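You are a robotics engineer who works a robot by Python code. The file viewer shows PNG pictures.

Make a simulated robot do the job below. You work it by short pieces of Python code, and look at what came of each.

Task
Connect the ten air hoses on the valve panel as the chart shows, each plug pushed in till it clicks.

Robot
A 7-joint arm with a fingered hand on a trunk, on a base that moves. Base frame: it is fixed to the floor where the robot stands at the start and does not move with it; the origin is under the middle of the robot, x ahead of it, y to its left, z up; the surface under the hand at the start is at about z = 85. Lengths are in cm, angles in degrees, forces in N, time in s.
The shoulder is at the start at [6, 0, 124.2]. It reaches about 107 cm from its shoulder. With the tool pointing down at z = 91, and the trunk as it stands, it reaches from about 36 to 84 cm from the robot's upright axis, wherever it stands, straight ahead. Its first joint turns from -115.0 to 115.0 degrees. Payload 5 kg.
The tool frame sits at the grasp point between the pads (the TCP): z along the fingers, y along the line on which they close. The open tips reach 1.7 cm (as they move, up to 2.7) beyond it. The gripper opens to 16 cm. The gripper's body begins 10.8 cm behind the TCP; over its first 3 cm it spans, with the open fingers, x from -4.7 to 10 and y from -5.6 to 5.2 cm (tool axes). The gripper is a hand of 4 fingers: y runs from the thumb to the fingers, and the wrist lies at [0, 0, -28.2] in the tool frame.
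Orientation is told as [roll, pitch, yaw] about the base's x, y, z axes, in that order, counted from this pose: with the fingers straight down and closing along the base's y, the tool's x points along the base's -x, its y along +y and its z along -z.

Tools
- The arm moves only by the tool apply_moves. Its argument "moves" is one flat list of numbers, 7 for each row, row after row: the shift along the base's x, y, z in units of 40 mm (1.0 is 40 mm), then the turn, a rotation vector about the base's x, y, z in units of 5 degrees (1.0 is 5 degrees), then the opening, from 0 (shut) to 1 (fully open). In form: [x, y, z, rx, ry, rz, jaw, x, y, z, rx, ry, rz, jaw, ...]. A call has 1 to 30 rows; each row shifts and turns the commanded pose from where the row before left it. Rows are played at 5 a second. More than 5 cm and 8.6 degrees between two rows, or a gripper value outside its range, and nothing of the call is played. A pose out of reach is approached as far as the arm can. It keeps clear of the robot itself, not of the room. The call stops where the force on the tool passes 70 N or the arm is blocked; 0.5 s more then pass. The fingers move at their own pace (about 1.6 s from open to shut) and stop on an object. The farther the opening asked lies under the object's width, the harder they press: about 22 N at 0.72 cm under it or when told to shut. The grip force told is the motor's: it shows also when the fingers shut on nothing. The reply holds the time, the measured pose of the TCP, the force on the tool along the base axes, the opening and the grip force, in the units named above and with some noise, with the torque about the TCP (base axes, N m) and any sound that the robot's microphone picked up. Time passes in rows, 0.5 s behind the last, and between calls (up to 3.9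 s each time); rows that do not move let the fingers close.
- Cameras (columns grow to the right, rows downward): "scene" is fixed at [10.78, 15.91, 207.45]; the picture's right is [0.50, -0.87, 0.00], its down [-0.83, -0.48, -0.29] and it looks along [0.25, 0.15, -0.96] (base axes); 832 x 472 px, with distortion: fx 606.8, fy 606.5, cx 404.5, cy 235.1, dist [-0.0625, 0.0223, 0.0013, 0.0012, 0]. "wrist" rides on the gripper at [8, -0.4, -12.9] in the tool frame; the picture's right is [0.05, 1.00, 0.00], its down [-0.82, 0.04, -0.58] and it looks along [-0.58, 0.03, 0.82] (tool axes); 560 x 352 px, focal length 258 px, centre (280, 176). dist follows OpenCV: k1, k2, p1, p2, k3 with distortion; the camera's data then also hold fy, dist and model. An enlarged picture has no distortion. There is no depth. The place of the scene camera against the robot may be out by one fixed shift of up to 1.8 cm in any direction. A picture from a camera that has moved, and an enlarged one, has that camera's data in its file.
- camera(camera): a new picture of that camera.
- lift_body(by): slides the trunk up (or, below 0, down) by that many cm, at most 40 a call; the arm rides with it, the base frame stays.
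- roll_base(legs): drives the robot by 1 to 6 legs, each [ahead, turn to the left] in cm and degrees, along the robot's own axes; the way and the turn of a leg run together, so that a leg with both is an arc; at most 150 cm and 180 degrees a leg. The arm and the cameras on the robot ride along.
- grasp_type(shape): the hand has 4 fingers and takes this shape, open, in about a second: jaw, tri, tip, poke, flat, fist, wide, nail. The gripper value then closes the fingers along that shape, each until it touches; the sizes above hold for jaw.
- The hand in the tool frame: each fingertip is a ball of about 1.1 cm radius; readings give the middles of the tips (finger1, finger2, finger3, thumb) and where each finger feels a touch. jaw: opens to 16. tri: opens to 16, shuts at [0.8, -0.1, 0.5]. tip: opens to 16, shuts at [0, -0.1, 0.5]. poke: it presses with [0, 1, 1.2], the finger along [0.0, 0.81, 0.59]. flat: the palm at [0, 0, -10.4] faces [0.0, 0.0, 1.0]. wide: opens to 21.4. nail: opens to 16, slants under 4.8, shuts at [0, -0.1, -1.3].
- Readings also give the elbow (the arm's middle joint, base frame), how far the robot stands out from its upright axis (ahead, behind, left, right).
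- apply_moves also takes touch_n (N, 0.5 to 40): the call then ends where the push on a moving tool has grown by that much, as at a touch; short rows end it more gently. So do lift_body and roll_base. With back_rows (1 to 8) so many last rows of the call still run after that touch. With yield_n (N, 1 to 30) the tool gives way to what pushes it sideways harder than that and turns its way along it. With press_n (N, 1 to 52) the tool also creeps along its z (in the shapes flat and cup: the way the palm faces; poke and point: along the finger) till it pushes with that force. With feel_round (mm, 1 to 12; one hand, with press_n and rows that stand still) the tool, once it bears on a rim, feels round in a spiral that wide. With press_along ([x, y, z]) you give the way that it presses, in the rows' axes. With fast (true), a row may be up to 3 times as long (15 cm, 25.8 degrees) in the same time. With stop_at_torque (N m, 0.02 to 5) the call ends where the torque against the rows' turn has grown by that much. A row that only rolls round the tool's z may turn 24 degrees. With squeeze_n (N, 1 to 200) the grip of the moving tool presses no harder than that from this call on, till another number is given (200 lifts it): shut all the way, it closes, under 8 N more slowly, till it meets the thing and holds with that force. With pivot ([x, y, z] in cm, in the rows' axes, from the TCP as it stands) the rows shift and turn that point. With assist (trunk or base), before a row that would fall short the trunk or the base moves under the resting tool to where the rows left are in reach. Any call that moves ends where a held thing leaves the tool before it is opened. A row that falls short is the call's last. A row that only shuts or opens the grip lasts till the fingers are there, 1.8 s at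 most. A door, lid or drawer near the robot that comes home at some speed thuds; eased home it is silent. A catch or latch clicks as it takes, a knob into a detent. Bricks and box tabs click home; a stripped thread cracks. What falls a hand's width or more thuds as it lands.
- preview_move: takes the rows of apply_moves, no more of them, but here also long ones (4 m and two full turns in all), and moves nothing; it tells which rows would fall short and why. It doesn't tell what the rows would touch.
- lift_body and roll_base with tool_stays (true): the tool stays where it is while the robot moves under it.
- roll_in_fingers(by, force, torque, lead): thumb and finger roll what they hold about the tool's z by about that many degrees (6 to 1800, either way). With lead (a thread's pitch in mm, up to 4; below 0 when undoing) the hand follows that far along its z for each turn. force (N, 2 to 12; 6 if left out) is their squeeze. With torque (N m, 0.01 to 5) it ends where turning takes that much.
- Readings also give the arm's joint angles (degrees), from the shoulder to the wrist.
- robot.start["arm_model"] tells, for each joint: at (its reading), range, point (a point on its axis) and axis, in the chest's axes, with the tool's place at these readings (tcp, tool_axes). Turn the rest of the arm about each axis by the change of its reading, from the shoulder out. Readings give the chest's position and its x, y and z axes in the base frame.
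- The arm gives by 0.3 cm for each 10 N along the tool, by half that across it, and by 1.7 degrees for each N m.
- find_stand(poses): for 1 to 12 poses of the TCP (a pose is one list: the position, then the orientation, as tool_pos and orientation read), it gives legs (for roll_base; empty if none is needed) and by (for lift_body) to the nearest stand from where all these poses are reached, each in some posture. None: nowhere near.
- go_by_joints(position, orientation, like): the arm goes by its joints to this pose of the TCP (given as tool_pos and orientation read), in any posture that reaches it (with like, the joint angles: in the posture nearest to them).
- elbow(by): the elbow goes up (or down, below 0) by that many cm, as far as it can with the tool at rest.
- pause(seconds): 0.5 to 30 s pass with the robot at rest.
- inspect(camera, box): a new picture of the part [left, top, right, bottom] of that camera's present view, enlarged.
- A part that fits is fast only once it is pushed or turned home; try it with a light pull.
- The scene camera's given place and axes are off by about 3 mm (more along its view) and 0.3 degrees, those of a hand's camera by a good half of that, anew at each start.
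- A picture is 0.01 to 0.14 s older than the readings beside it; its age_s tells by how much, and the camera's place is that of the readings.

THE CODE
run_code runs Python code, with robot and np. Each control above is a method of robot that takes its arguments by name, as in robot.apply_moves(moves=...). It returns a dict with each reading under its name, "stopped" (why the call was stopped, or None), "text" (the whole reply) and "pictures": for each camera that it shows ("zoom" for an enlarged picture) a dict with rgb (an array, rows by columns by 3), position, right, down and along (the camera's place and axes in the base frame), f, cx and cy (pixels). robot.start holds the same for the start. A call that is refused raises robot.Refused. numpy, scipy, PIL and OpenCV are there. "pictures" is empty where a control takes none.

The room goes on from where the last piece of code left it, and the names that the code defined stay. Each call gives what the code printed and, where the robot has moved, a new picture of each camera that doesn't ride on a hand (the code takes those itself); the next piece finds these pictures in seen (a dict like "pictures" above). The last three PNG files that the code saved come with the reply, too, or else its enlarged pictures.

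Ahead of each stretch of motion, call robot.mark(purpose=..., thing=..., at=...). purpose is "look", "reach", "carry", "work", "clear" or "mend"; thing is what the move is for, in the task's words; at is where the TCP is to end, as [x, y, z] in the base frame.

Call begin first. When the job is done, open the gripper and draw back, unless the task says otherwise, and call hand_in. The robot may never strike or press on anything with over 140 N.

Request:
begin()

```text
The code runs in /workdir/runs/start0.
time_s: 0.0
tool_pos: [46.75, -23.58, 121.03]
orientation: [0.0, -0.1, 0.0]
force: [0.1, -0.1, 0.1]
wrist_torque: [0.01, 0.0, 0.02]
width: 16.01
finger_force: 0.1
shape: jaw
fingertips: [[3.0, 9.09, 0.73], [-0.04, 9.04, 0.74], [-2.95, 9.0, 0.79], [-0.08, -9.14, 0.36]]
joint angles: [62.2, 10.4, 35.9, 105.9, -28.6, 77.8, -136.0]
elbow: [12.86, -8.01, 161.7]
trunk travel left (down, up): [-85.1, 13.9]
robot x, y, heading: [-0.06, -0.58, -0.2]
stands out: [53.5, 30.2, 34.5, 34.5]
chest position: [0.03, -0.04, 124.23]
chest axes: [[1.0, 0.0, 0.0], [0.0, 1.0, 0.0], [0.0, 0.0, 1.0]]
at 0 s; pictures: scene
```

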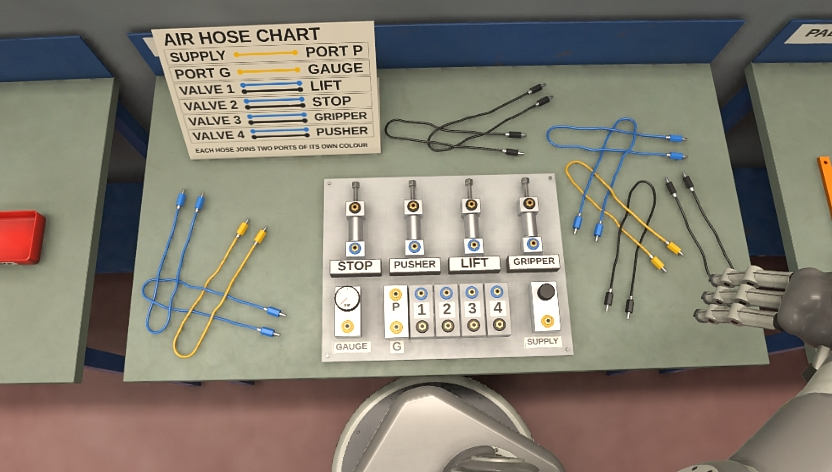

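```python
import json
print({k:v for k,v in robot.start.items() if k not in('pictures','text')})
p=robot.start['pictures']['scene']
print({k:v for k,v in p.items() if k!='rgb'})
r=robot.inspect(camera='scene',box=[140,10,400,170])
r=robot.inspect(camera='scene',box=[310,165,590,370])
print({k:v for k,v in r['pictures']['zoom'].items() if k!='rgb'}, r['pictures']['zoom']['rgb'].shape)
r=robot.camera(camera='wrist')
print({k:v for k,v in r['pictures']['wrist'].items() if k!='rgb'})
from PIL import Image
```

```text
{'stopped': None, 'time_s': 0.0, 'tool_pos': [46.75, -23.58, 121.03], 'orientation': [0.0, -0.1, 0.0], 'force': [0.1, -0.1, 0.1], 'wrist_torque': [0.01, 0.0, 0.02], 'width': 16.01, 'finger_force': 0.1, 'shape': 'jaw', 'fingertips': [[3.0, 9.09, 0.73], [-0.04, 9.04, 0.74], [-2.95, 9.0, 0.79], [-0.08, -9.14, 0.36]], 'joint angles': [62.2, 10.4, 35.9, 105.9, -28.6, 77.8, -136.0], 'elbow': [12.86, -8.01, 161.7], 'trunk travel left (down, up)': [-85.1, 13.9], 'robot x, y, heading': [-0.06, -0.58, -0.2], 'stands out': [53.5, 30.2, 34.5, 34.5], 'chest position': [0.03, -0.04, 124.23], 'chest axes': [[1.0, 0.0, 0.0], [0.0, 1.0, 0.0], [0.0, 0.0, 1.0]], 'arm_model': {'at': [62.22, 10.37, 35.9, 105.86, -28.63, 77.76, -135.98], 'range': [[-112.0, 112.0], [-18.0, 155.0], [-147.0, 147.0], [2.0, 147.0], [-164.0, 164.0], [-164.0, 164.0], [-172.0, 172.0]], 'point': [[6.0, 0.0, -9.99], [6.0, 0.0, 0.01], [6.97, -1.85, 11.42], [12.76, -7.87, 37.49], [24.53, -13.62, 35.92], [46.8, -23.56, 24.99], [46.8, -23.56, 17.99]], 'axis': [[0.0, 0.0, -1.0], [0.8848, 0.4661, 0.0], [0.0839, -0.1593, 0.9837], [0.4479, 0.8878, 0.1056], [0.8333, -0.3717, -0.4091], [0.6228, 0.6014, -0.5004], [-0.0001, -0.0003, -1.0]], 'slides': [False, False, False, False, False, False, False], 'tcp': [46.8, -23.56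, -3.18], 'tool_axes': [[-1.0, 0.0004, 0.0001], [0.0004, 1.0, -0.0003], [-0.0001, -0.0003, -1.0]]}}
{'position': array([ 10.78,  15.91, 207.45]), 'right': array([ 0.4988, -0.8667,  0.    ]), 'down': array([-0.8285, -0.4768, -0.2936]), 'along': array([ 0.2545,  0.1464, -0.9559]), 'f': 606.8, 'cx': 404.5, 'cy': 235.1, 'fy': 606.5, 'dist': array([-0.0625,  0.0223,  0.0013,  0.0012,  0.    ]), 'model': 'radial', 'age_s': 0.091}
{'position': array([ 10.78,  15.91, 207.45]), 'right': array([ 0.4988, -0.8667,  0.    ]), 'down': array([-0.8285, -0.4768, -0.2936]), 'along': array([ 0.2545,  0.1464, -0.9559]), 'f': 1391.5, 'cx': 310.5, 'cy': 162.0, 'age_s': 0.091} (474, 832, 3)
{'position': array([ 38.89, -24.09, 133.9 ]), 'right': array([-4.930e-02,  9.988e-01, -9.000e-04]), 'down': array([0.8164, 0.0408, 0.576 ]), 'along': array([ 0.5754,  0.0277, -0.8174]), 'f': 257.7, 'cx': 280.0, 'cy': 176.0, 'age_s': 0.085}
at 0 s; pictures: 002_zoom.png, 003_zoom.png
```

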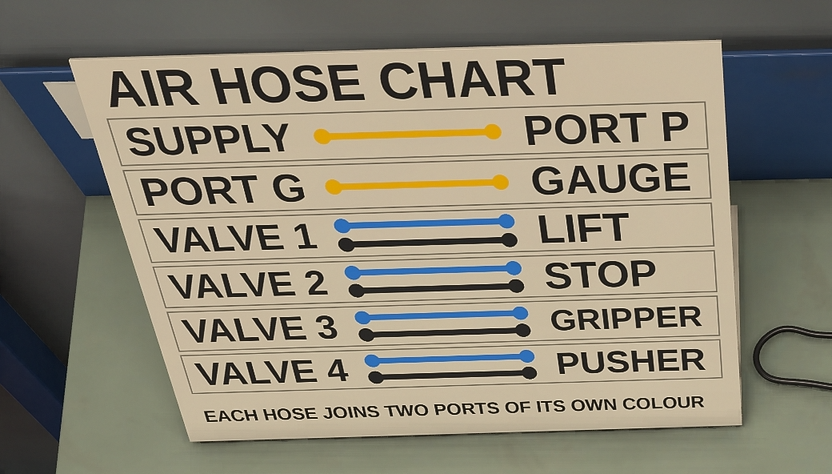

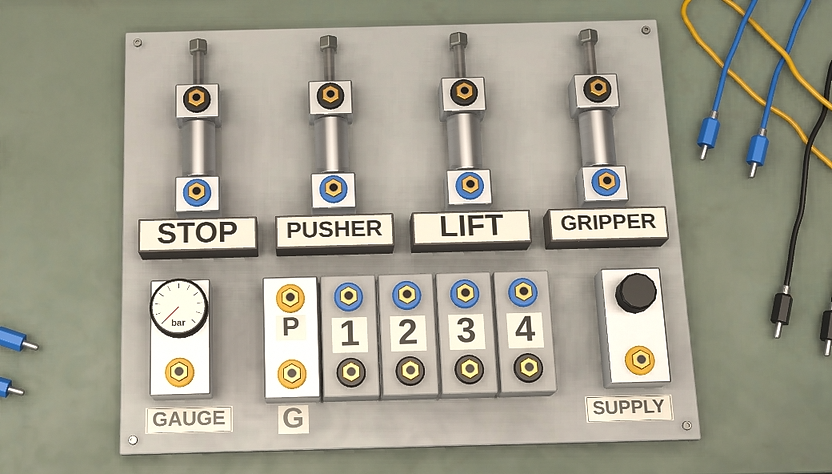

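```python
def save(p,name,scale=1):
    im=Image.fromarray(p['rgb'] if isinstance(p,dict) else p)
    if scale!=1: im=im.resize((int(im.width*scale),int(im.height*scale)),Image.LANCZOS)
    im.save(name)
save(r['pictures']['wrist'],'w0.png',2)
z1=robot.inspect(camera='scene',box=[125,175,325,375])['pictures']['zoom'];save(z1,'z1.png')
z2=robot.inspect(camera='scene',box=[530,100,780,330])['pictures']['zoom'];save(z2,'z2.png')
```

```text
at 0 s; pictures: w0.png, z1.png, z2.png
```

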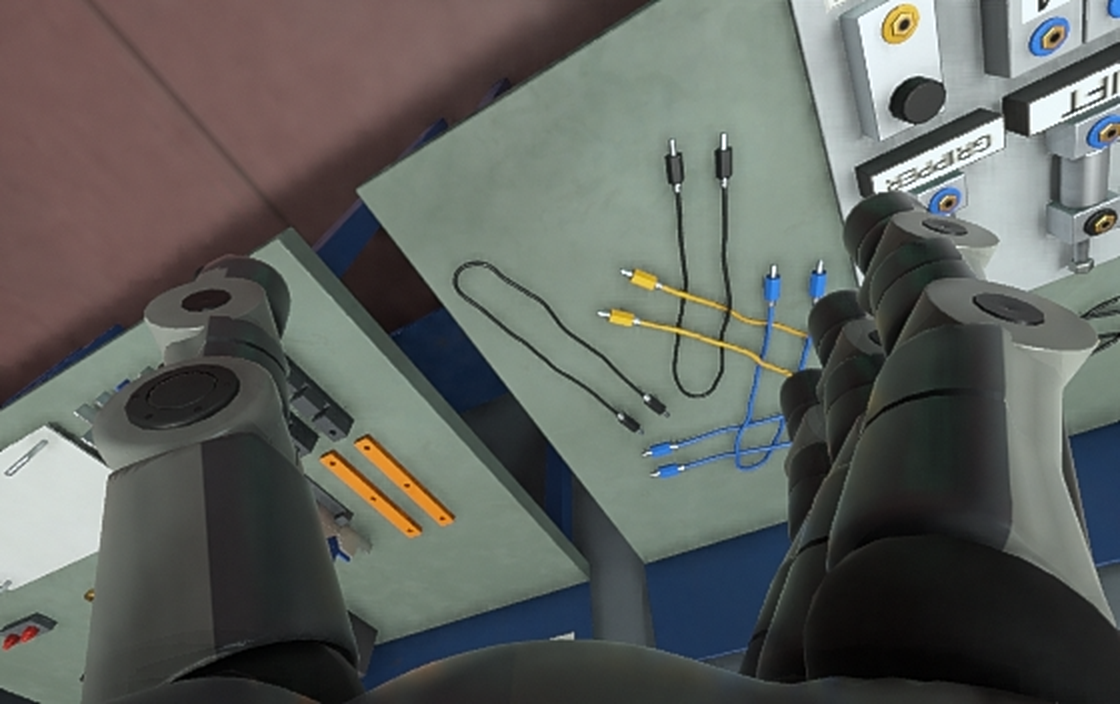

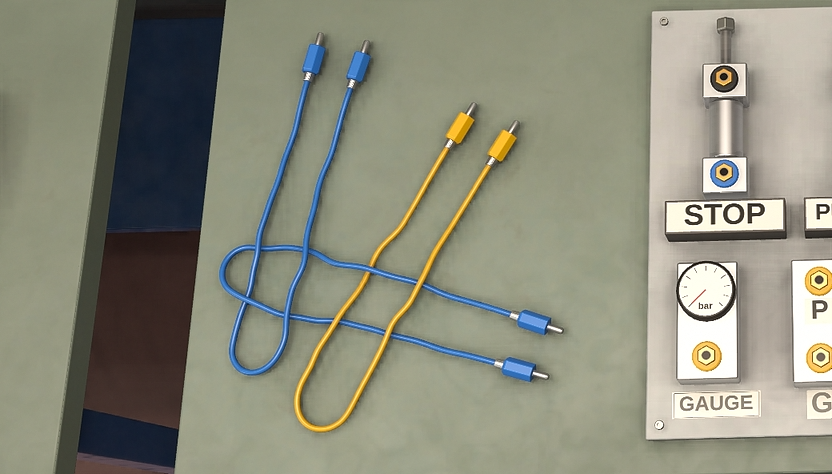

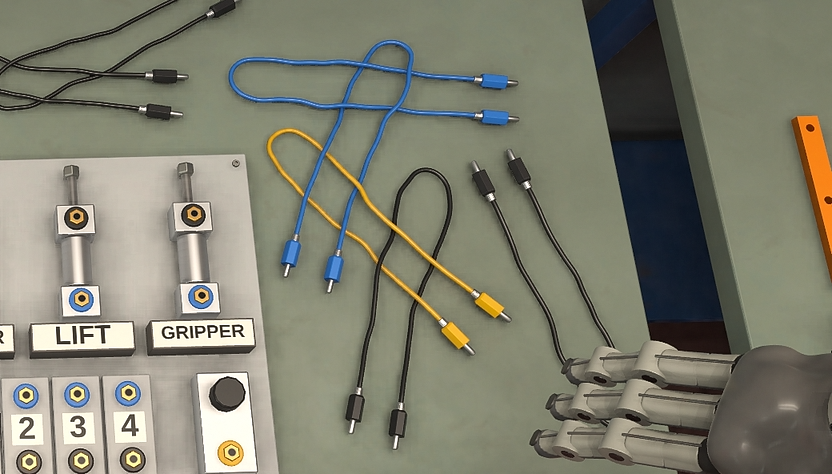

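```python
import cv2
from scipy.spatial.transform import Rotation as Rot
def ray(p,u,v):
    x=(u-p['cx'])/p['f']; y=(v-p['cy'])/p.get('fy',p['f'])
    if 'dist' in p and p['dist'] is not None:
        K=np.array([[p['f'],0,p['cx']],[0,p.get('fy',p['f']),p['cy']],[0,0,1]])
        x,y=cv2.undistortPoints(np.array([[[u,v]]],float),K,np.array(p['dist'],float))[0,0]
    d=np.array(p['along'])+x*np.array(p['right'])+y*np.array(p['down'])
    return np.array(p['position'],float),d/np.linalg.norm(d)
def onz(p,u,v,z):
    o,d=ray(p,u,v); return o+d*(z-o[2])/d[2]
def proj(p,X):
    X=np.array(X,float)-np.array(p['position'])
    x=X@np.array(p['right']);y=X@np.array(p['down']);z=X@np.array(p['along'])
    x=x/z;y=y/z
    if 'dist' in p:
        k1,k2,p1,p2,k3=p['dist'];r2=x*x+y*y;k=1+k1*r2+k2*r2*r2
        x,y=x*k+2*p1*x*y+p2*(r2+2*x*x),y*k+p1*(r2+2*y*y)+2*p2*x*y
    return np.stack([p['cx']+p['f']*x,p['cy']+p.get('fy',p['f'])*y],-1)
def tri(obs):
    A=np.zeros((3,3));b=np.zeros(3)
    for p,u,v in obs:
        o,d=ray(p,u,v);M=np.eye(3)-np.outer(d,d);A+=M;b+=M@o
    X=np.linalg.solve(A,b)
    return X,[np.round(proj(p,X)-np.array([u,v]),1) for p,u,v in obs]
np.set_printoptions(precision=2,suppress=True,linewidth=160)
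S0=robot.start['pictures']['scene']; W0=r['pictures']['wrist']
def zoom(cam,box,name=None):
    z=robot.inspect(camera=cam,box=[int(b) for b in box])['pictures']['zoom']
    if name: save(z,name)
    return z
za=zoom('scene',[220,205,290,255],'za.png')
zb=zoom('scene',[380,275,460,345],'zb.png')
zc=zoom('scene',[490,180,570,280],'zc.png')
for z in (za,zb,zc): print(z['f'],z['cx'],z['cy'],z['rgb'].shape)
for n,(u,v) in dict(tl=(323,179),tr=(555,173),bl=(322,362),br=(574,356),tabl=(124,381),tabr=(769,363),tabfr=(710,64)).items(): print(n,onz(S0,u,v,85))
```

```text
5707.0 1829.9 285.5 (474, 832, 3)
4090.2 311.6 -269.0 (474, 832, 3)
2858.3 -177.1 261.2 (474, 832, 3)
tl [45.61 56.43 85.  ]
tr [72.15 13.22 85.  ]
bl [12.28 35.72 85.  ]
br [38.36 -7.33 85.  ]
tabl [-10.95  68.05  85.  ]
tabr [ 56.71 -42.61  85.  ]
tabfr [115.98  -6.65  85.  ]
at 0 s; pictures: za.png, zb.png, zc.png
```

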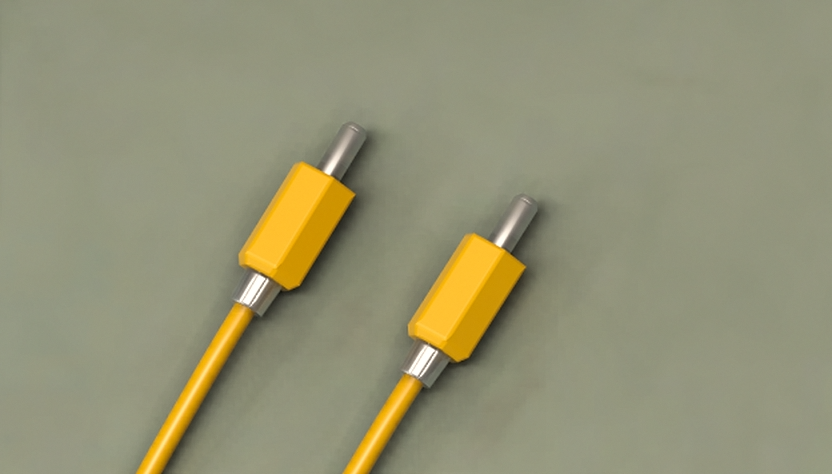

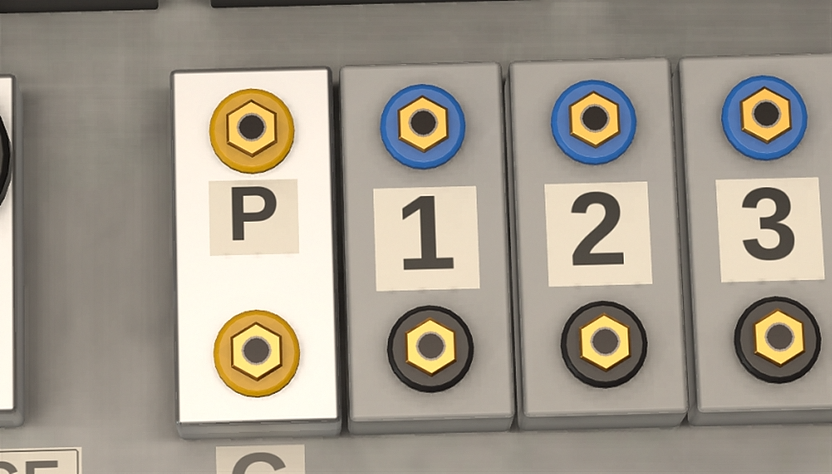

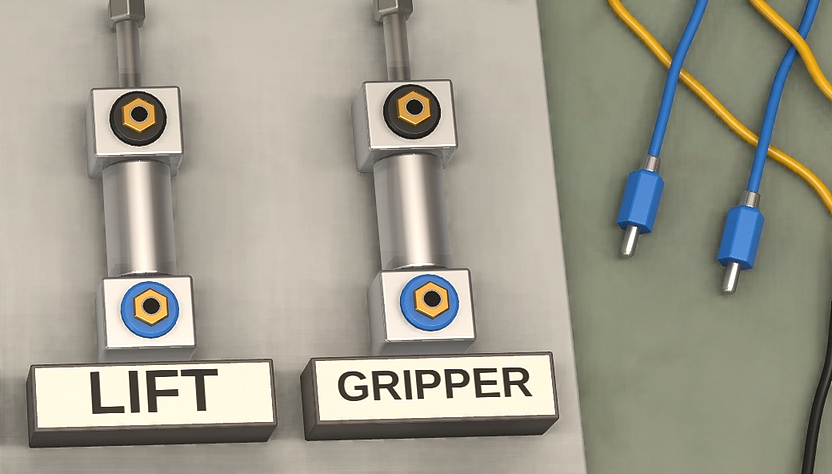

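```python
import time
TH=np.radians(31.3)
A_=np.array([np.cos(TH),np.sin(TH),0]);L_=np.array([-np.sin(TH),np.cos(TH),0]);UP=np.array([0,0,1.])
def T2B(a,l,z): return a*A_+l*L_+z*UP
def B2T(X): X=np.array(X,float);return np.array([X@A_,X@L_,X[2]])
SH=np.zeros(3)
def sc(p):
    q=dict(p);q['position']=np.array(p['position'])+SH;return q
def ortho(a0,a1,l0,l1,z=85.5,ppc=12,name='ortho.png',grid=5,tile=(208,118)):
    H=int((a1-a0)*ppc);W=int((l1-l0)*ppc)
    aa=a1-(np.arange(H)+.5)/ppc; ll=l1-(np.arange(W)+.5)/ppc
    X=aa[:,None,None]*A_+ll[None,:,None]*L_+z*UP
    uv=proj(sc(S0),X)
    out=np.zeros((H,W,3),np.uint8)
    u0,v0=np.maximum(uv.reshape(-1,2).min(0),0);u1,v1=np.minimum(uv.reshape(-1,2).max(0),[831,471])
    for u in np.arange(u0,u1,tile[0]-12):
        for v in np.arange(v0,v1,tile[1]-12):
            uu=min(max(u-3,0),832-tile[0]);vv=min(max(v-3,0),472-tile[1])
            zp=sc(zoom('scene',[uu,vv,uu+tile[0],vv+tile[1]]))
            m=proj(zp,X).astype(np.float32)
            ok=(m[...,0]>1)&(m[...,0]<zp['rgb'].shape[1]-2)&(m[...,1]>1)&(m[...,1]<zp['rgb'].shape[0]-2)
            w=cv2.remap(zp['rgb'],m[...,0],m[...,1],cv2.INTER_AREA if False else cv2.INTER_LINEAR)
            out[ok]=w[ok]
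    raw=out.copy()
    if grid:
        for a in np.arange(np.ceil(a0/grid)*grid,a1,grid):
            y=int((a1-a)*ppc);cv2.line(out,(0,y),(8,y),(255,255,255),1);cv2.putText(out,'%d'%a,(10,y+4),0,0.4,(255,255,255),1)
            for l in np.arange(np.ceil(l0/grid)*grid,l1,grid):
                cv2.circle(out,(int((l1-l)*ppc),y),1,(255,0,0),-1)
        for l in np.arange(np.ceil(l0/grid)*grid,l1,grid):
            x=int((l1-l)*ppc);cv2.line(out,(x,0),(x,8),(255,255,255),1);cv2.putText(out,'%d'%l,(x-10,20),0,0.4,(255,255,255),1)
    Image.fromarray(out).save(name);return raw
o=ortho(22,100,-70,68,ppc=11)
obs=dict(sup=((548,321),(450.5,11)),v4b=((497,292),(525,19)),grb=((532,244),(473,101)),lb=((474,246),(553,66)),lk=((470,206),(551,111)))
for k,(s,w) in obs.items():
    X,e=tri([(S0,*s),(W0,*w)]);print(k,B2T(X),e)
```

```text
sup [ 34.76 -20.25  89.88] [array([-0.5,  3.2]), array([0.1, 5. ])]
v4b [ 40.94 -10.71  89.73] [array([-0.6,  2.5]), array([-0.4,  3.9])]
grb [ 50.78 -18.48  89.35] [array([-1. ,  2.2]), array([-0.5,  2.9])]
lb [50.53 -6.67 89.64] [array([-0.8,  2.3]), array([-0.7,  3.3])]
lk [59.3  -6.37 89.42] [array([-0.8,  1.8]), array([-0.6,  2.3])]
at 0 s; pictures: ortho.png
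```

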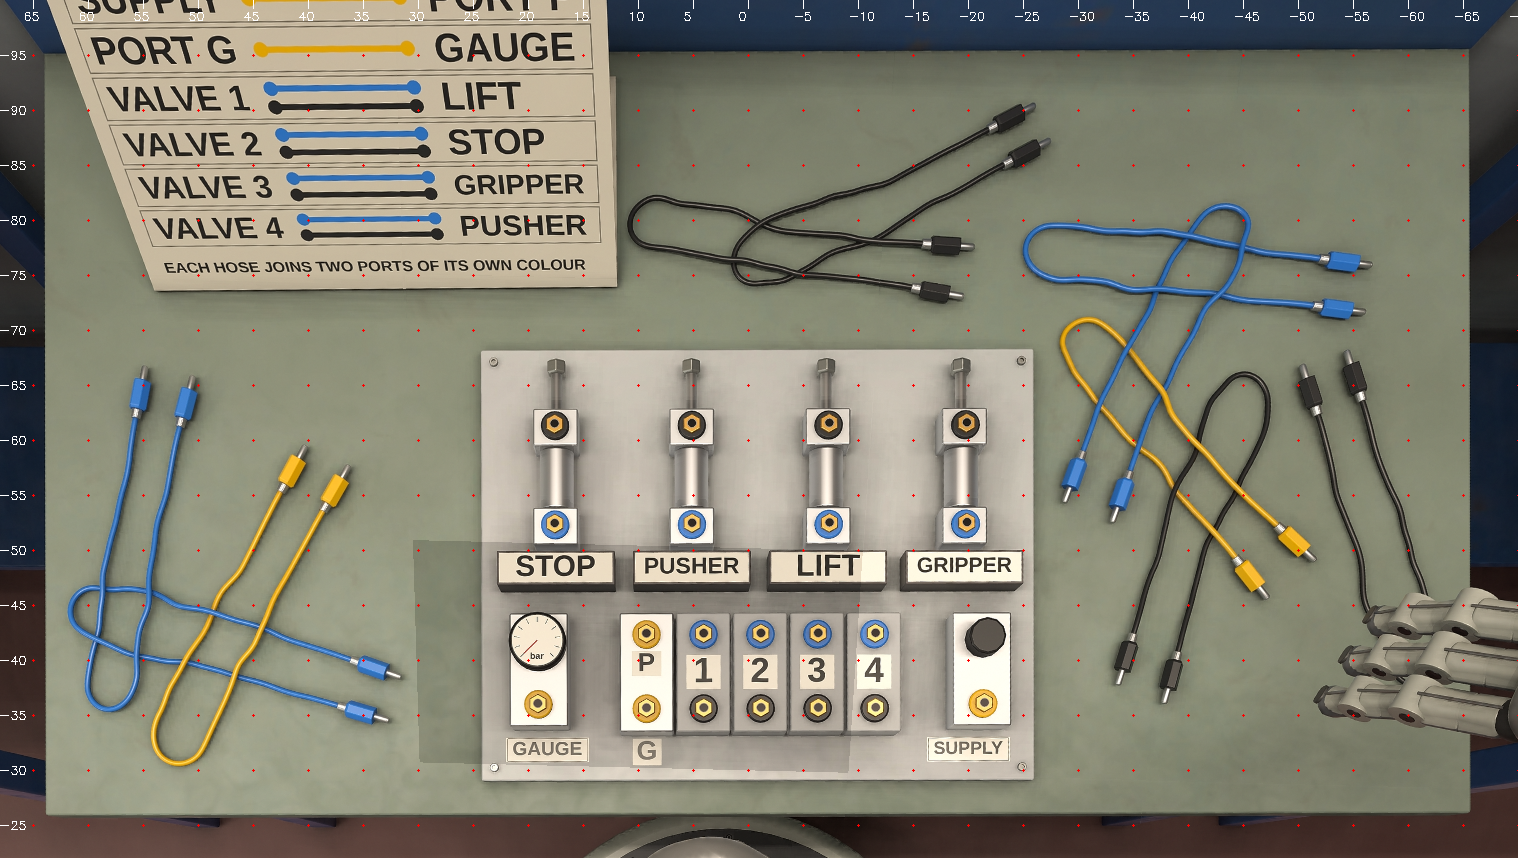

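```python
wa=zoom('wrist',[410,0,560,150],'wa.png')
wb=zoom('wrist',[280,55,430,245],'wb.png')
sh=zoom('scene',[680,240,832,360],'sh.png')
print(wa['rgb'].shape,wa['f'],wb['f'])
def Rtool(o): return Rot.from_euler('xyz',o,degrees=True).as_matrix()@np.diag([-1,1,-1.])
R=Rtool(robot.start['orientation'])
for t in robot.start['fingertips']:
    X=np.array(robot.start['tool_pos'])+R@np.array(t);print(X,proj(sh,X))
```

```text
(352, 560, 3) 604.8 477.5
[ 43.75 -14.49 120.29] [275.91 323.38]
[ 46.79 -14.54 120.29] [307.21 254.34]
[ 49.7  -14.58 120.25] [335.94 189.49]
[ 46.83 -32.72 120.67] [781.6 497.8]
at 0 s; pictures: wa.png, wb.png, sh.png
```

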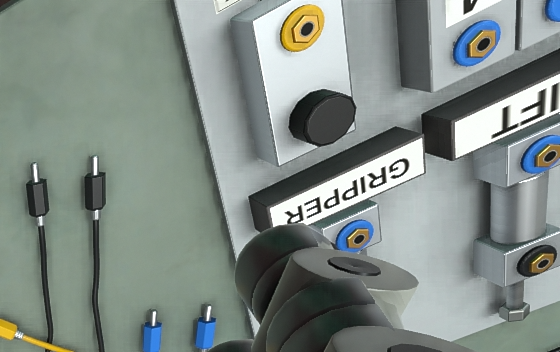

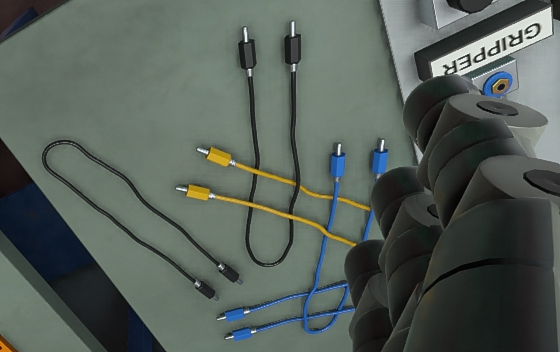

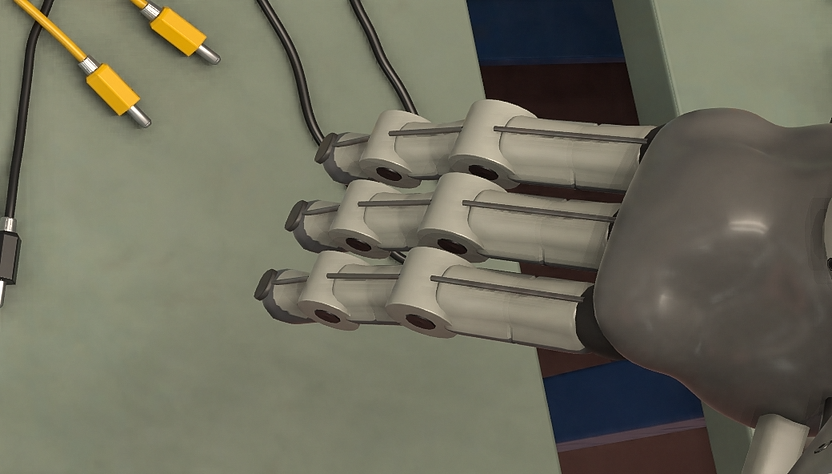

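```python
robot.mark(purpose='reach',thing='air hose plug',at=[46.75,-23.58,121.03])
r=robot.grasp_type(shape='tip')
print(r['text'])
w=robot.camera(camera='wrist')['pictures']['wrist'];save(w,'w.png',2)
sh=zoom('scene',[640,220,832,380],'sh.png')
```

```text
time_s: 0.9
tool_pos: [46.75, -23.58, 121.04]
orientation: [0.0, -0.1, 0.0]
force: [-0.5, 0.3, 0.0]
wrist_torque: [-0.01, -0.03, 0.01]
width: 16.01
finger_force: 0.1
shape: tip
fingertips: [[2.98, 12.25, -1.39], [-0.04, 9.04, 0.74], [-3.0, 12.24, -1.33], [0.0, -9.29, 0.34]]
joint angles: [62.2, 10.4, 35.9, 105.9, -28.6, 77.8, -136.0]
elbow: [12.86, -8.01, 161.7]
trunk travel left (down, up): [-85.1, 13.9]
robot x, y, heading: [-0.06, -0.58, -0.2]
stands out: [53.5, 30.2, 34.5, 34.5]
chest position: [0.04, -0.04, 124.23]
chest axes: [[1.0, 0.0, 0.0], [0.0, 1.0, 0.0], [0.0, 0.0, 1.0]]
at 1 s; pictures: scene, w.png, sh.png
```

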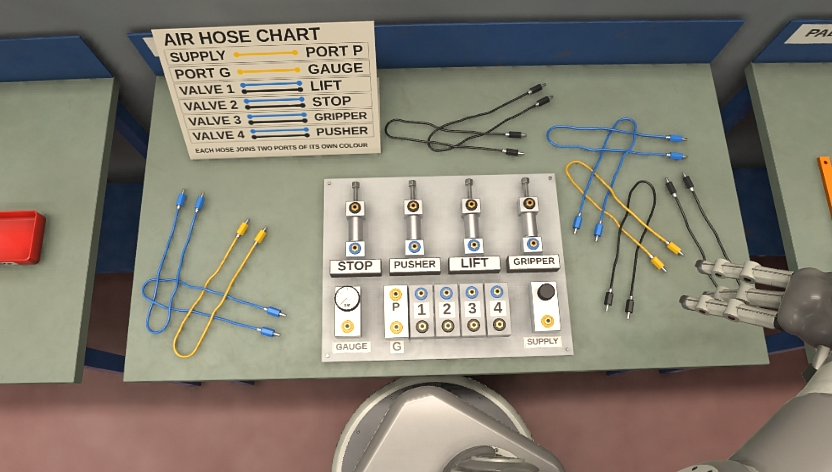

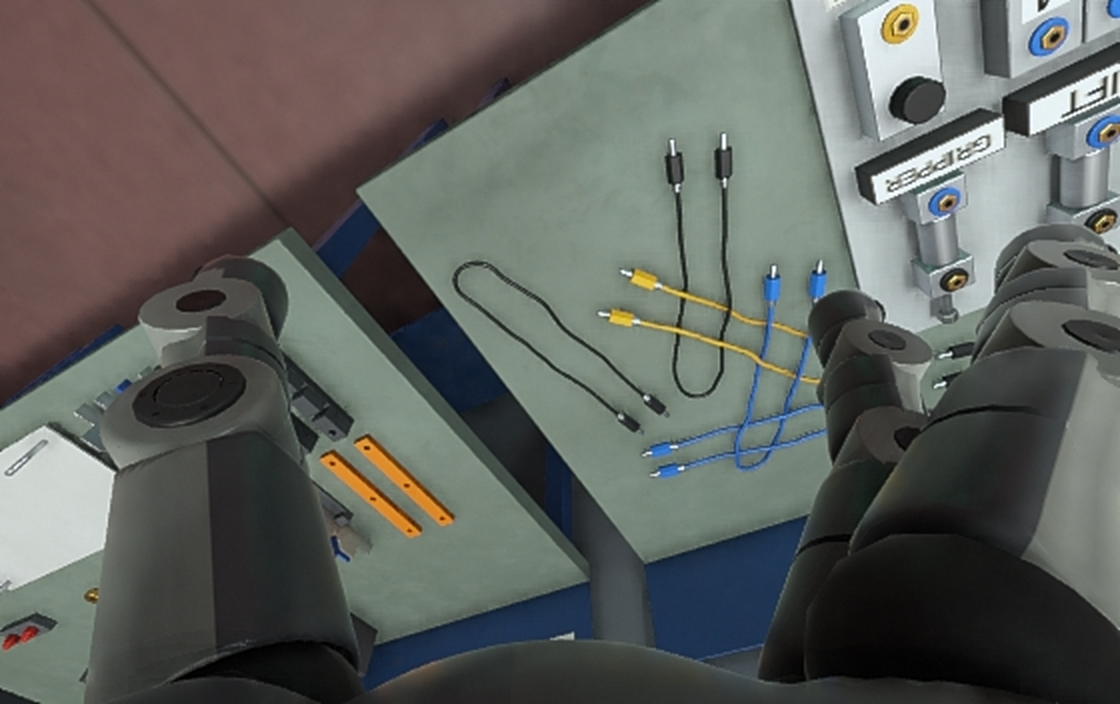

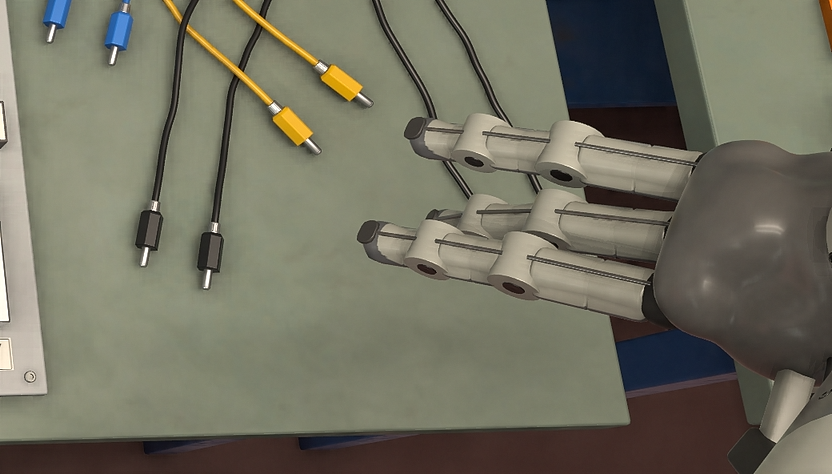

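```python
AM=robot.start['arm_model']
Q0=np.array(AM['at']);PT=np.array(AM['point']);AX=np.array(AM['axis']);AX=AX/np.linalg.norm(AX,axis=1)[:,None]
RNG=np.array(AM['range']);TCP0=np.array(AM['tcp']);RT0=np.array(AM['tool_axes']).T
u_,_,v_=np.linalg.svd(RT0);RT0=u_@v_
def rod(a,t):
    K=np.array([[0,-a[2],a[1]],[a[2],0,-a[0]],[-a[1],a[0],0]]);return np.eye(3)+np.sin(t)*K+(1-np.cos(t))*K@K
def Rz(d): return rod(UP,np.radians(d))
def fk(q,ch=(0.03,-0.04,124.23,0.)):
    R=Rz(ch[3]);t=np.array(ch[:3],float);P=[];Ax=[]
    for i in range(7):
        P.append(R@PT[i]+t);Ax.append(R@AX[i])
        Ri=rod(AX[i],np.radians(q[i]-Q0[i]));t=t+R@(PT[i]-Ri@PT[i]);R=R@Ri
    return R@TCP0+t,R@RT0,np.array(P),np.array(Ax)
def ik(p,R,q,ch=(0.03,-0.04,124.23,0.),it=80,marg=3):
    q=np.array(q,float)
    for k in range(it):
        x,Rr,P,Ax=fk(q,ch)
        e=np.r_[p-x,20*Rot.from_matrix(R@Rr.T).as_rotvec()]
        if np.linalg.norm(e)<0.02:break
        J=np.r_[np.cross(Ax,x-P).T,20*Ax.T]
        free=np.ones(7,bool)
        for _ in range(3):
            Jf=J*free
            dq=np.degrees(Jf.T@np.linalg.solve(Jf@Jf.T+2*np.eye(6),e))
            hit=free&(((q<=RNG[:,0]+marg+1e-6)&(dq<0))|((q>=RNG[:,1]-marg-1e-6)&(dq>0)))
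            if not hit.any():break
            free&=~hit
        dq*=min(1,20/max(1e-9,np.abs(dq).max()))
        q=np.clip(q+dq,RNG[:,0]+marg,RNG[:,1]-marg)
    return q,np.linalg.norm(e)
def eul(R): return Rot.from_matrix(R@np.diag([-1,1,-1.])).as_euler('xyz',degrees=True)
x,R,P,Ax=fk(np.zeros(7));print(x,'\n',R,'\n',P,'\n',Ax)
print(proj(S0,W0['position']))
zoom('scene',[135,265,245,345],'za.png');zoom('scene',[560,110,680,230],'zb.png');zoom('scene',[380,100,500,165],'zc.png')
```

```text
[  6.03  -0.05 230.41] 
 [[-0. -1.  0.]
 [ 1. -0. -0.]
 [ 0.  0.  1.]] 
 [[  6.03  -0.04 114.24]
 [  6.03  -0.04 124.24]
 [  6.03  -0.04 135.84]
 [  9.98  -0.04 162.93]
 [  6.03  -0.04 175.52]
 [  6.03  -0.05 202.24]
 [  6.03  -0.05 209.24]] 
 [[ 0.    0.   -1.  ]
 [ 0.    1.    0.  ]
 [ 0.   -0.    1.  ]
 [ 0.    1.    0.  ]
 [ 0.   -0.    1.  ]
 [ 0.    0.87  0.5 ]
 [ 0.   -0.    1.  ]]
[807.48 379.13]
at 1 s; pictures: za.png, zb.png, zc.png
```

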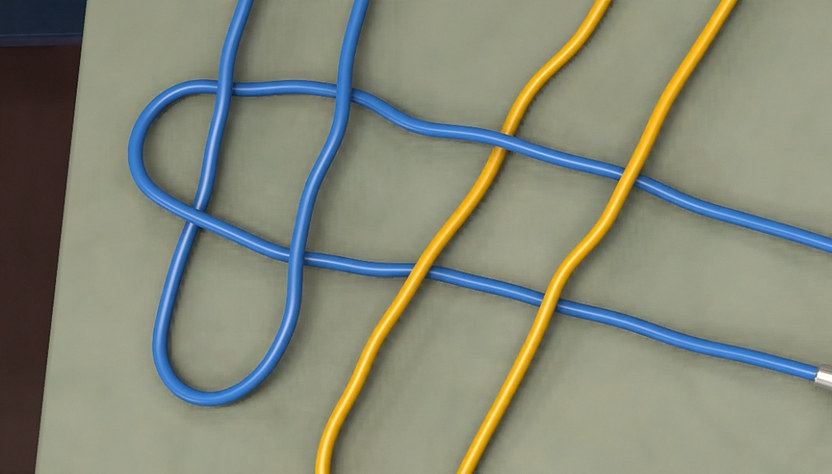

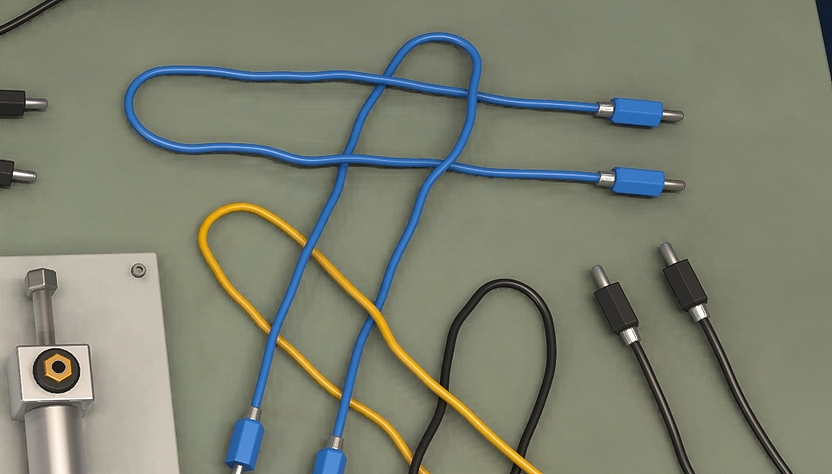

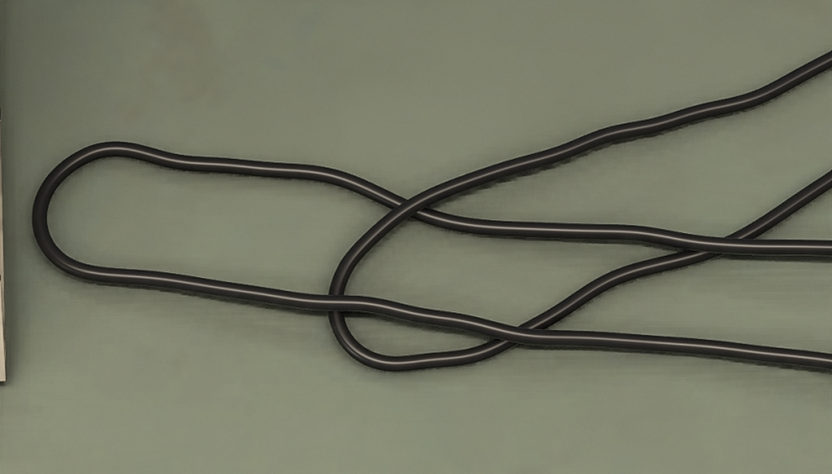

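```python
PN=['STb','STk','PUb','PUk','LIb','LIk','GRb','GRk','P','G','1b','1k','2b','2k','3b','3k','4b','4k','GA','SU']
# rough places from the map (at z=85.5)
px=dict(STb=(554,523),STk=(554,424),PUb=(692,523),PUk=(692,424),LIb=(829,523),LIk=(829,423),GRb=(966,522),GRk=(966,423),P=(646,633),G=(646,707),GA=(537,703),SU=(983,702))
for i,x in enumerate([703,761,818,875]): px['%db'%(i+1)]=(x,633);px['%dk'%(i+1)]=(x,707)
def hole(z,uv,rad):
    """centre of the brass hexagon's bore"""
    im=z['rgb'].astype(float);u,v=uv;R_=int(rad)
    u0,v0=max(int(u)-R_,0),max(int(v)-R_,0)
    c=im[v0:int(v)+R_,u0:int(u)+R_]
    brass=((c[...,0]-c[...,2])>45)&(c[...,0]>120)
    n,lab,st,cen=cv2.connectedComponentsWithStats((~brass).astype(np.uint8),connectivity=4)
    best=None
    for i in range(1,n):
        x,y,w,h,ar=st[i]
        if x==0 or y==0 or x+w>=c.shape[1] or y+h>=c.shape[0] or ar<20: continue
        if ar<0.6*w*h: continue
        d=np.hypot(cen[i][0]+u0-u,cen[i][1]+v0-v)
        if best is None or d<best[0]: best=(d,cen[i]+[u0,v0],w,h)
    return None if best is None else best[1:]
SOBS={};tiles=[]
for k in PN:
    X=T2B(100-px[k][1]/11,68-px[k][0]/11,85.5);u,v=proj(S0,X)
    z=zoom('scene',[u-55,v-31,u+55,v+31]);uv=proj(z,X)
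    h=hole(z,uv,45);SOBS[k]=(z,*h[0]);print(k,h,B2T(onz(z,*h[0],89.5)))
    c=z['rgb'][int(h[0][1])-60:int(h[0][1])+60,int(h[0][0])-60:int(h[0][0])+60].copy();cv2.circle(c,(60,60),1,(255,0,0),-1);tiles.append(c)
save(np.vstack([np.hstack(tiles[i:i+10]) for i in (0,10)]),'t.png')
wa=zoom('wrist',[435,0,560,78],'wa.png');wb=zoom('wrist',[435,85,560,163],'wb.png')
```

```text
STb (array([422.33, 240.71]), np.int32(30), np.int32(28)) [51.31 17.24 89.5 ]
STk (array([421.91, 235.9 ]), np.int32(29), np.int32(27)) [60.06 17.26 89.5 ]
PUb (array([419.27, 237.15]), np.int32(30), np.int32(28)) [51.33  5.16 89.5 ]
PUk (array([417.29, 239.29]), np.int32(30), np.int32(27)) [60.09  5.18 89.5 ]
LIb (array([423.23, 240.49]), np.int32(30), np.int32(28)) [51.37 -6.92 89.5 ]
LIk (array([419.55, 243.89]), np.int32(30), np.int32(27)) [60.12 -6.91 89.5 ]
GRb (array([425.63, 237.01]), np.int32(30), np.int32(28)) [ 51.39 -19.02  89.5 ]
GRk (array([420.4 , 241.31]), np.int32(30), np.int32(27)) [ 60.15 -19.01  89.5 ]
P (array([420.64, 242.59]), np.int32(31), np.int32(30)) [41.61  9.17 89.5 ]
G (array([426.1 , 242.26]), np.int32(31), np.int32(31)) [35.06  9.16 89.5 ]
1b (array([423.53, 237.64]), np.int32(30), np.int32(30)) [41.62  4.14 89.5 ]
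1k (array([424.47, 245.01]), np.int32(32), np.int32(31)) [35.08  4.13 89.5 ]
2b (array([418.81, 239.35]), np.int32(31), np.int32(30)) [41.63 -0.89 89.5 ]
2k (array([423.38, 239.73]), np.int32(32), np.int32(30)) [35.08 -0.91 89.5 ]
3b (array([422.24, 242.04]), np.int32(31), np.int32(29)) [41.64 -5.94 89.5 ]
3k (array([421.02, 242.31]), np.int32(31), np.int32(30)) [35.08 -5.94 89.5 ]
4b (array([417.26, 236.99]), np.int32(31), np.int32(29)) [ 41.65 -10.98  89.5 ]
4k (array([419.34, 244.32]), np.int32(31), np.int32(30)) [ 35.09 -10.97  89.5 ]
GA (array([425.84, 243.31]), np.int32(31), np.int32(30)) [35.45 18.73 89.5 ]
SU (array([422.97, 240.47]), np.int32(31), np.int32(30)) [ 35.53 -20.56  89.5 ]
at 1 s; pictures: t.png, wa.png, wb.png
```

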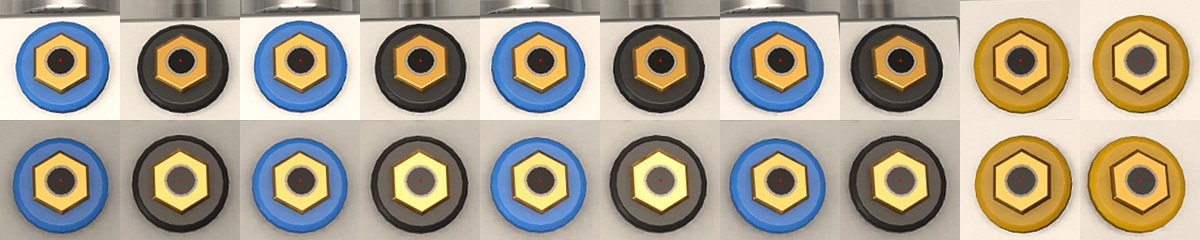

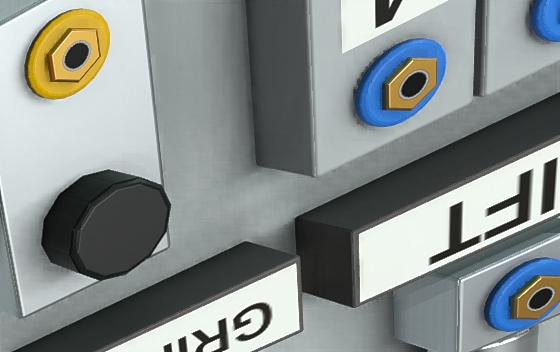

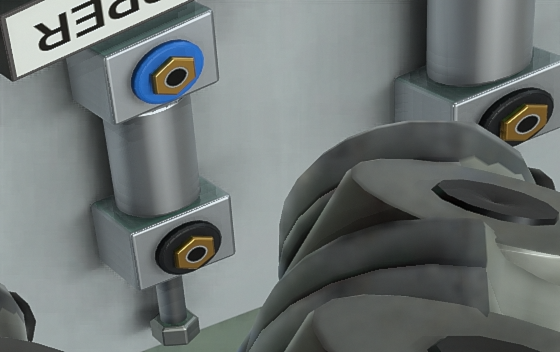

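```python
from scipy.optimize import least_squares
WOBS=[]
for z,k,uv in [(wa,'SU',(77,55)),(wa,'4b',(414,83)),(wa,'LIb',(543,298)),(wb,'GRb',(177,77)),(wb,'GRk',(199,255)),(wb,'LIk',(530,124))]:
    m=np.array(z['rgb']).astype(float);u,v=uv
    yy,xx=np.mgrid[v-10:v+11,u-10:u+11];c=m[v-10:v+11,u-10:u+11].mean(2);wt=np.clip(80-c,0,30)*(np.hypot(xx-u,yy-v)<11)
    uv=np.array([(xx*wt).sum(),(yy*wt).sum()])/wt.sum();WOBS.append((z,k,uv));print(k,uv)
def lay(z): return {k:onz(o[0],o[1],o[2],z) for k,o in SOBS.items()}
for zz in (89.5,90.35,91.0):
    Lz=lay(zz)
    f=lambda s: np.concatenate([(proj(z,Lz[k]+s)-uv) for z,k,uv in WOBS])
    s=least_squares(f,np.zeros(3));print(zz,s.x,B2T(s.x),s.fun.round(1), np.linalg.norm(Lz['P']-Lz['4b'])/4,np.linalg.norm(Lz['STb']-Lz['GRb'])/3)
```

```text
SU [76.72 54.82]
4b [414.11  83.25]
LIb [541.64 297.31]
GRb [176.01  76.83]
GRk [197.54 254.67]
LIk [528.52 123.7 ]
89.5 [-1.29 -0.05  0.28] [-1.13  0.63  0.28] [ 0.9 -1.   1.1  0.2 -0.1  1.   0.2  0.1 -1.6 -0.5 -1.   0.3] 5.037201937121088 12.085259068058745
90.35 [-1.08 -0.34 -0.25] [-1.1   0.27 -0.25] [ 0.9 -1.   1.1  0.2 -0.1  1.   0.2  0.1 -1.6 -0.5 -1.   0.3] 5.00090162642543 11.998167332511057
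91.0 [-0.92 -0.56 -0.66] [-1.07  0.   -0.66] [ 0.9 -1.   1.1  0.2 -0.1  1.   0.2  0.1 -1.6 -0.5 -1.   0.3] 4.9731425653052215 11.93156777003341
at 1 s; pictures: none, as the robot has not moved
```

```python
SH=np.array([-1.08,-0.34,-0.25])
PORT={k:v+SH for k,v in lay(90.35).items()}
for k in PN: print(k,B2T(PORT[k]),end='; ')
print()
approx=dict(B1L=(64.2,55.2,-8),B1R=(63.3,51,-12),Y1L=(57.3,41.5,-30),Y1R=(55.7,37.5,-30),B2f=(39.2,34.1,-107),B2n=(35.2,35.2,-105),
K1f=(77.7,-17.9,-92),K1n=(73.5,-16.9,-97),K2f=(89.3,-23.6,-65),K2n=(86,-25,-65),B3f=(76.2,-54.1,-95),B3n=(72,-53.4,-95),
B4L=(57,-29.7,162),B4R=(55.2,-33.9,162),Y2a=(50.7,-49.6,-132),Y2b=(47.3,-45.6,-138),K3L=(40.3,-34.3,165),K3R=(38.4,-38.5,167),K4L=(64.3,-51,15),K4R=(65.6,-55.2,15))
def dirT(deg): return np.cos(np.radians(deg))*A_+np.sin(np.radians(deg))*L_
def rect(z,c,d,ppc=40,hl=4,hw=2):
    n=np.cross(UP,d);s=(np.arange(int(2*hl*ppc))+.5)/ppc-hl;t=hw-(np.arange(int(2*hw*ppc))+.5)/ppc
    X=c+s[None,:,None]*d+t[:,None,None]*n;m=proj(z,X).astype(np.float32)
    return cv2.remap(z['rgb'],m[...,0],m[...,1],cv2.INTER_CUBIC)
def szoom(X,w=55,name=None):
    u,v=proj(sc(S0),X);h=w*472/832
    u=np.clip(u,w,832-w);v=np.clip(v,h,472-h)
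    return sc(zoom('scene',[u-w,v-h,u+w,v+h],name))
PZ={};tiles=[]
for k,(a,l,t) in approx.items():
    c=T2B(a,l,85.5)+SH;c[2]=85.7;z=szoom(c);PZ[k]=(z,c,dirT(t));im=rect(z,c,dirT(t));cv2.putText(im,k,(2,14),0,.5,(255,255,255),1);tiles.append(im)
save(np.vstack([np.hstack(tiles[i:i+4]) for i in range(0,20,4)]),'t.png')
wa=zoom('wrist',[310,60,400,116],'wa.png');wb=zoom('wrist',[290,115,420,195],'wb.png')
```

```text
STb [49.96 17.44 90.1 ]; STk [58.65 17.46 90.1 ]; PUb [49.99  5.45 90.1 ]; PUk [58.68  5.47 90.1 ]; LIb [50.02 -6.54 90.1 ]; LIk [58.71 -6.54 90.1 ]; GRb [ 50.05 -18.55  90.1 ]; GRk [ 58.74 -18.54  90.1 ]; P [40.33  9.43 90.1 ]; G [33.83  9.42 90.1 ]; 1b [40.34  4.44 90.1 ]; 1k [33.85  4.43 90.1 ]; 2b [40.36 -0.56 90.1 ]; 2k [33.86 -0.57 90.1 ]; 3b [40.37 -5.57 90.1 ]; 3k [33.86 -5.57 90.1 ]; 4b [ 40.38 -10.57  90.1 ]; 4k [ 33.87 -10.57  90.1 ]; GA [34.22 18.92 90.1 ]; SU [ 34.3  -20.08  90.1 ];
at 1 s; pictures: t.png, wa.png, wb.png
```

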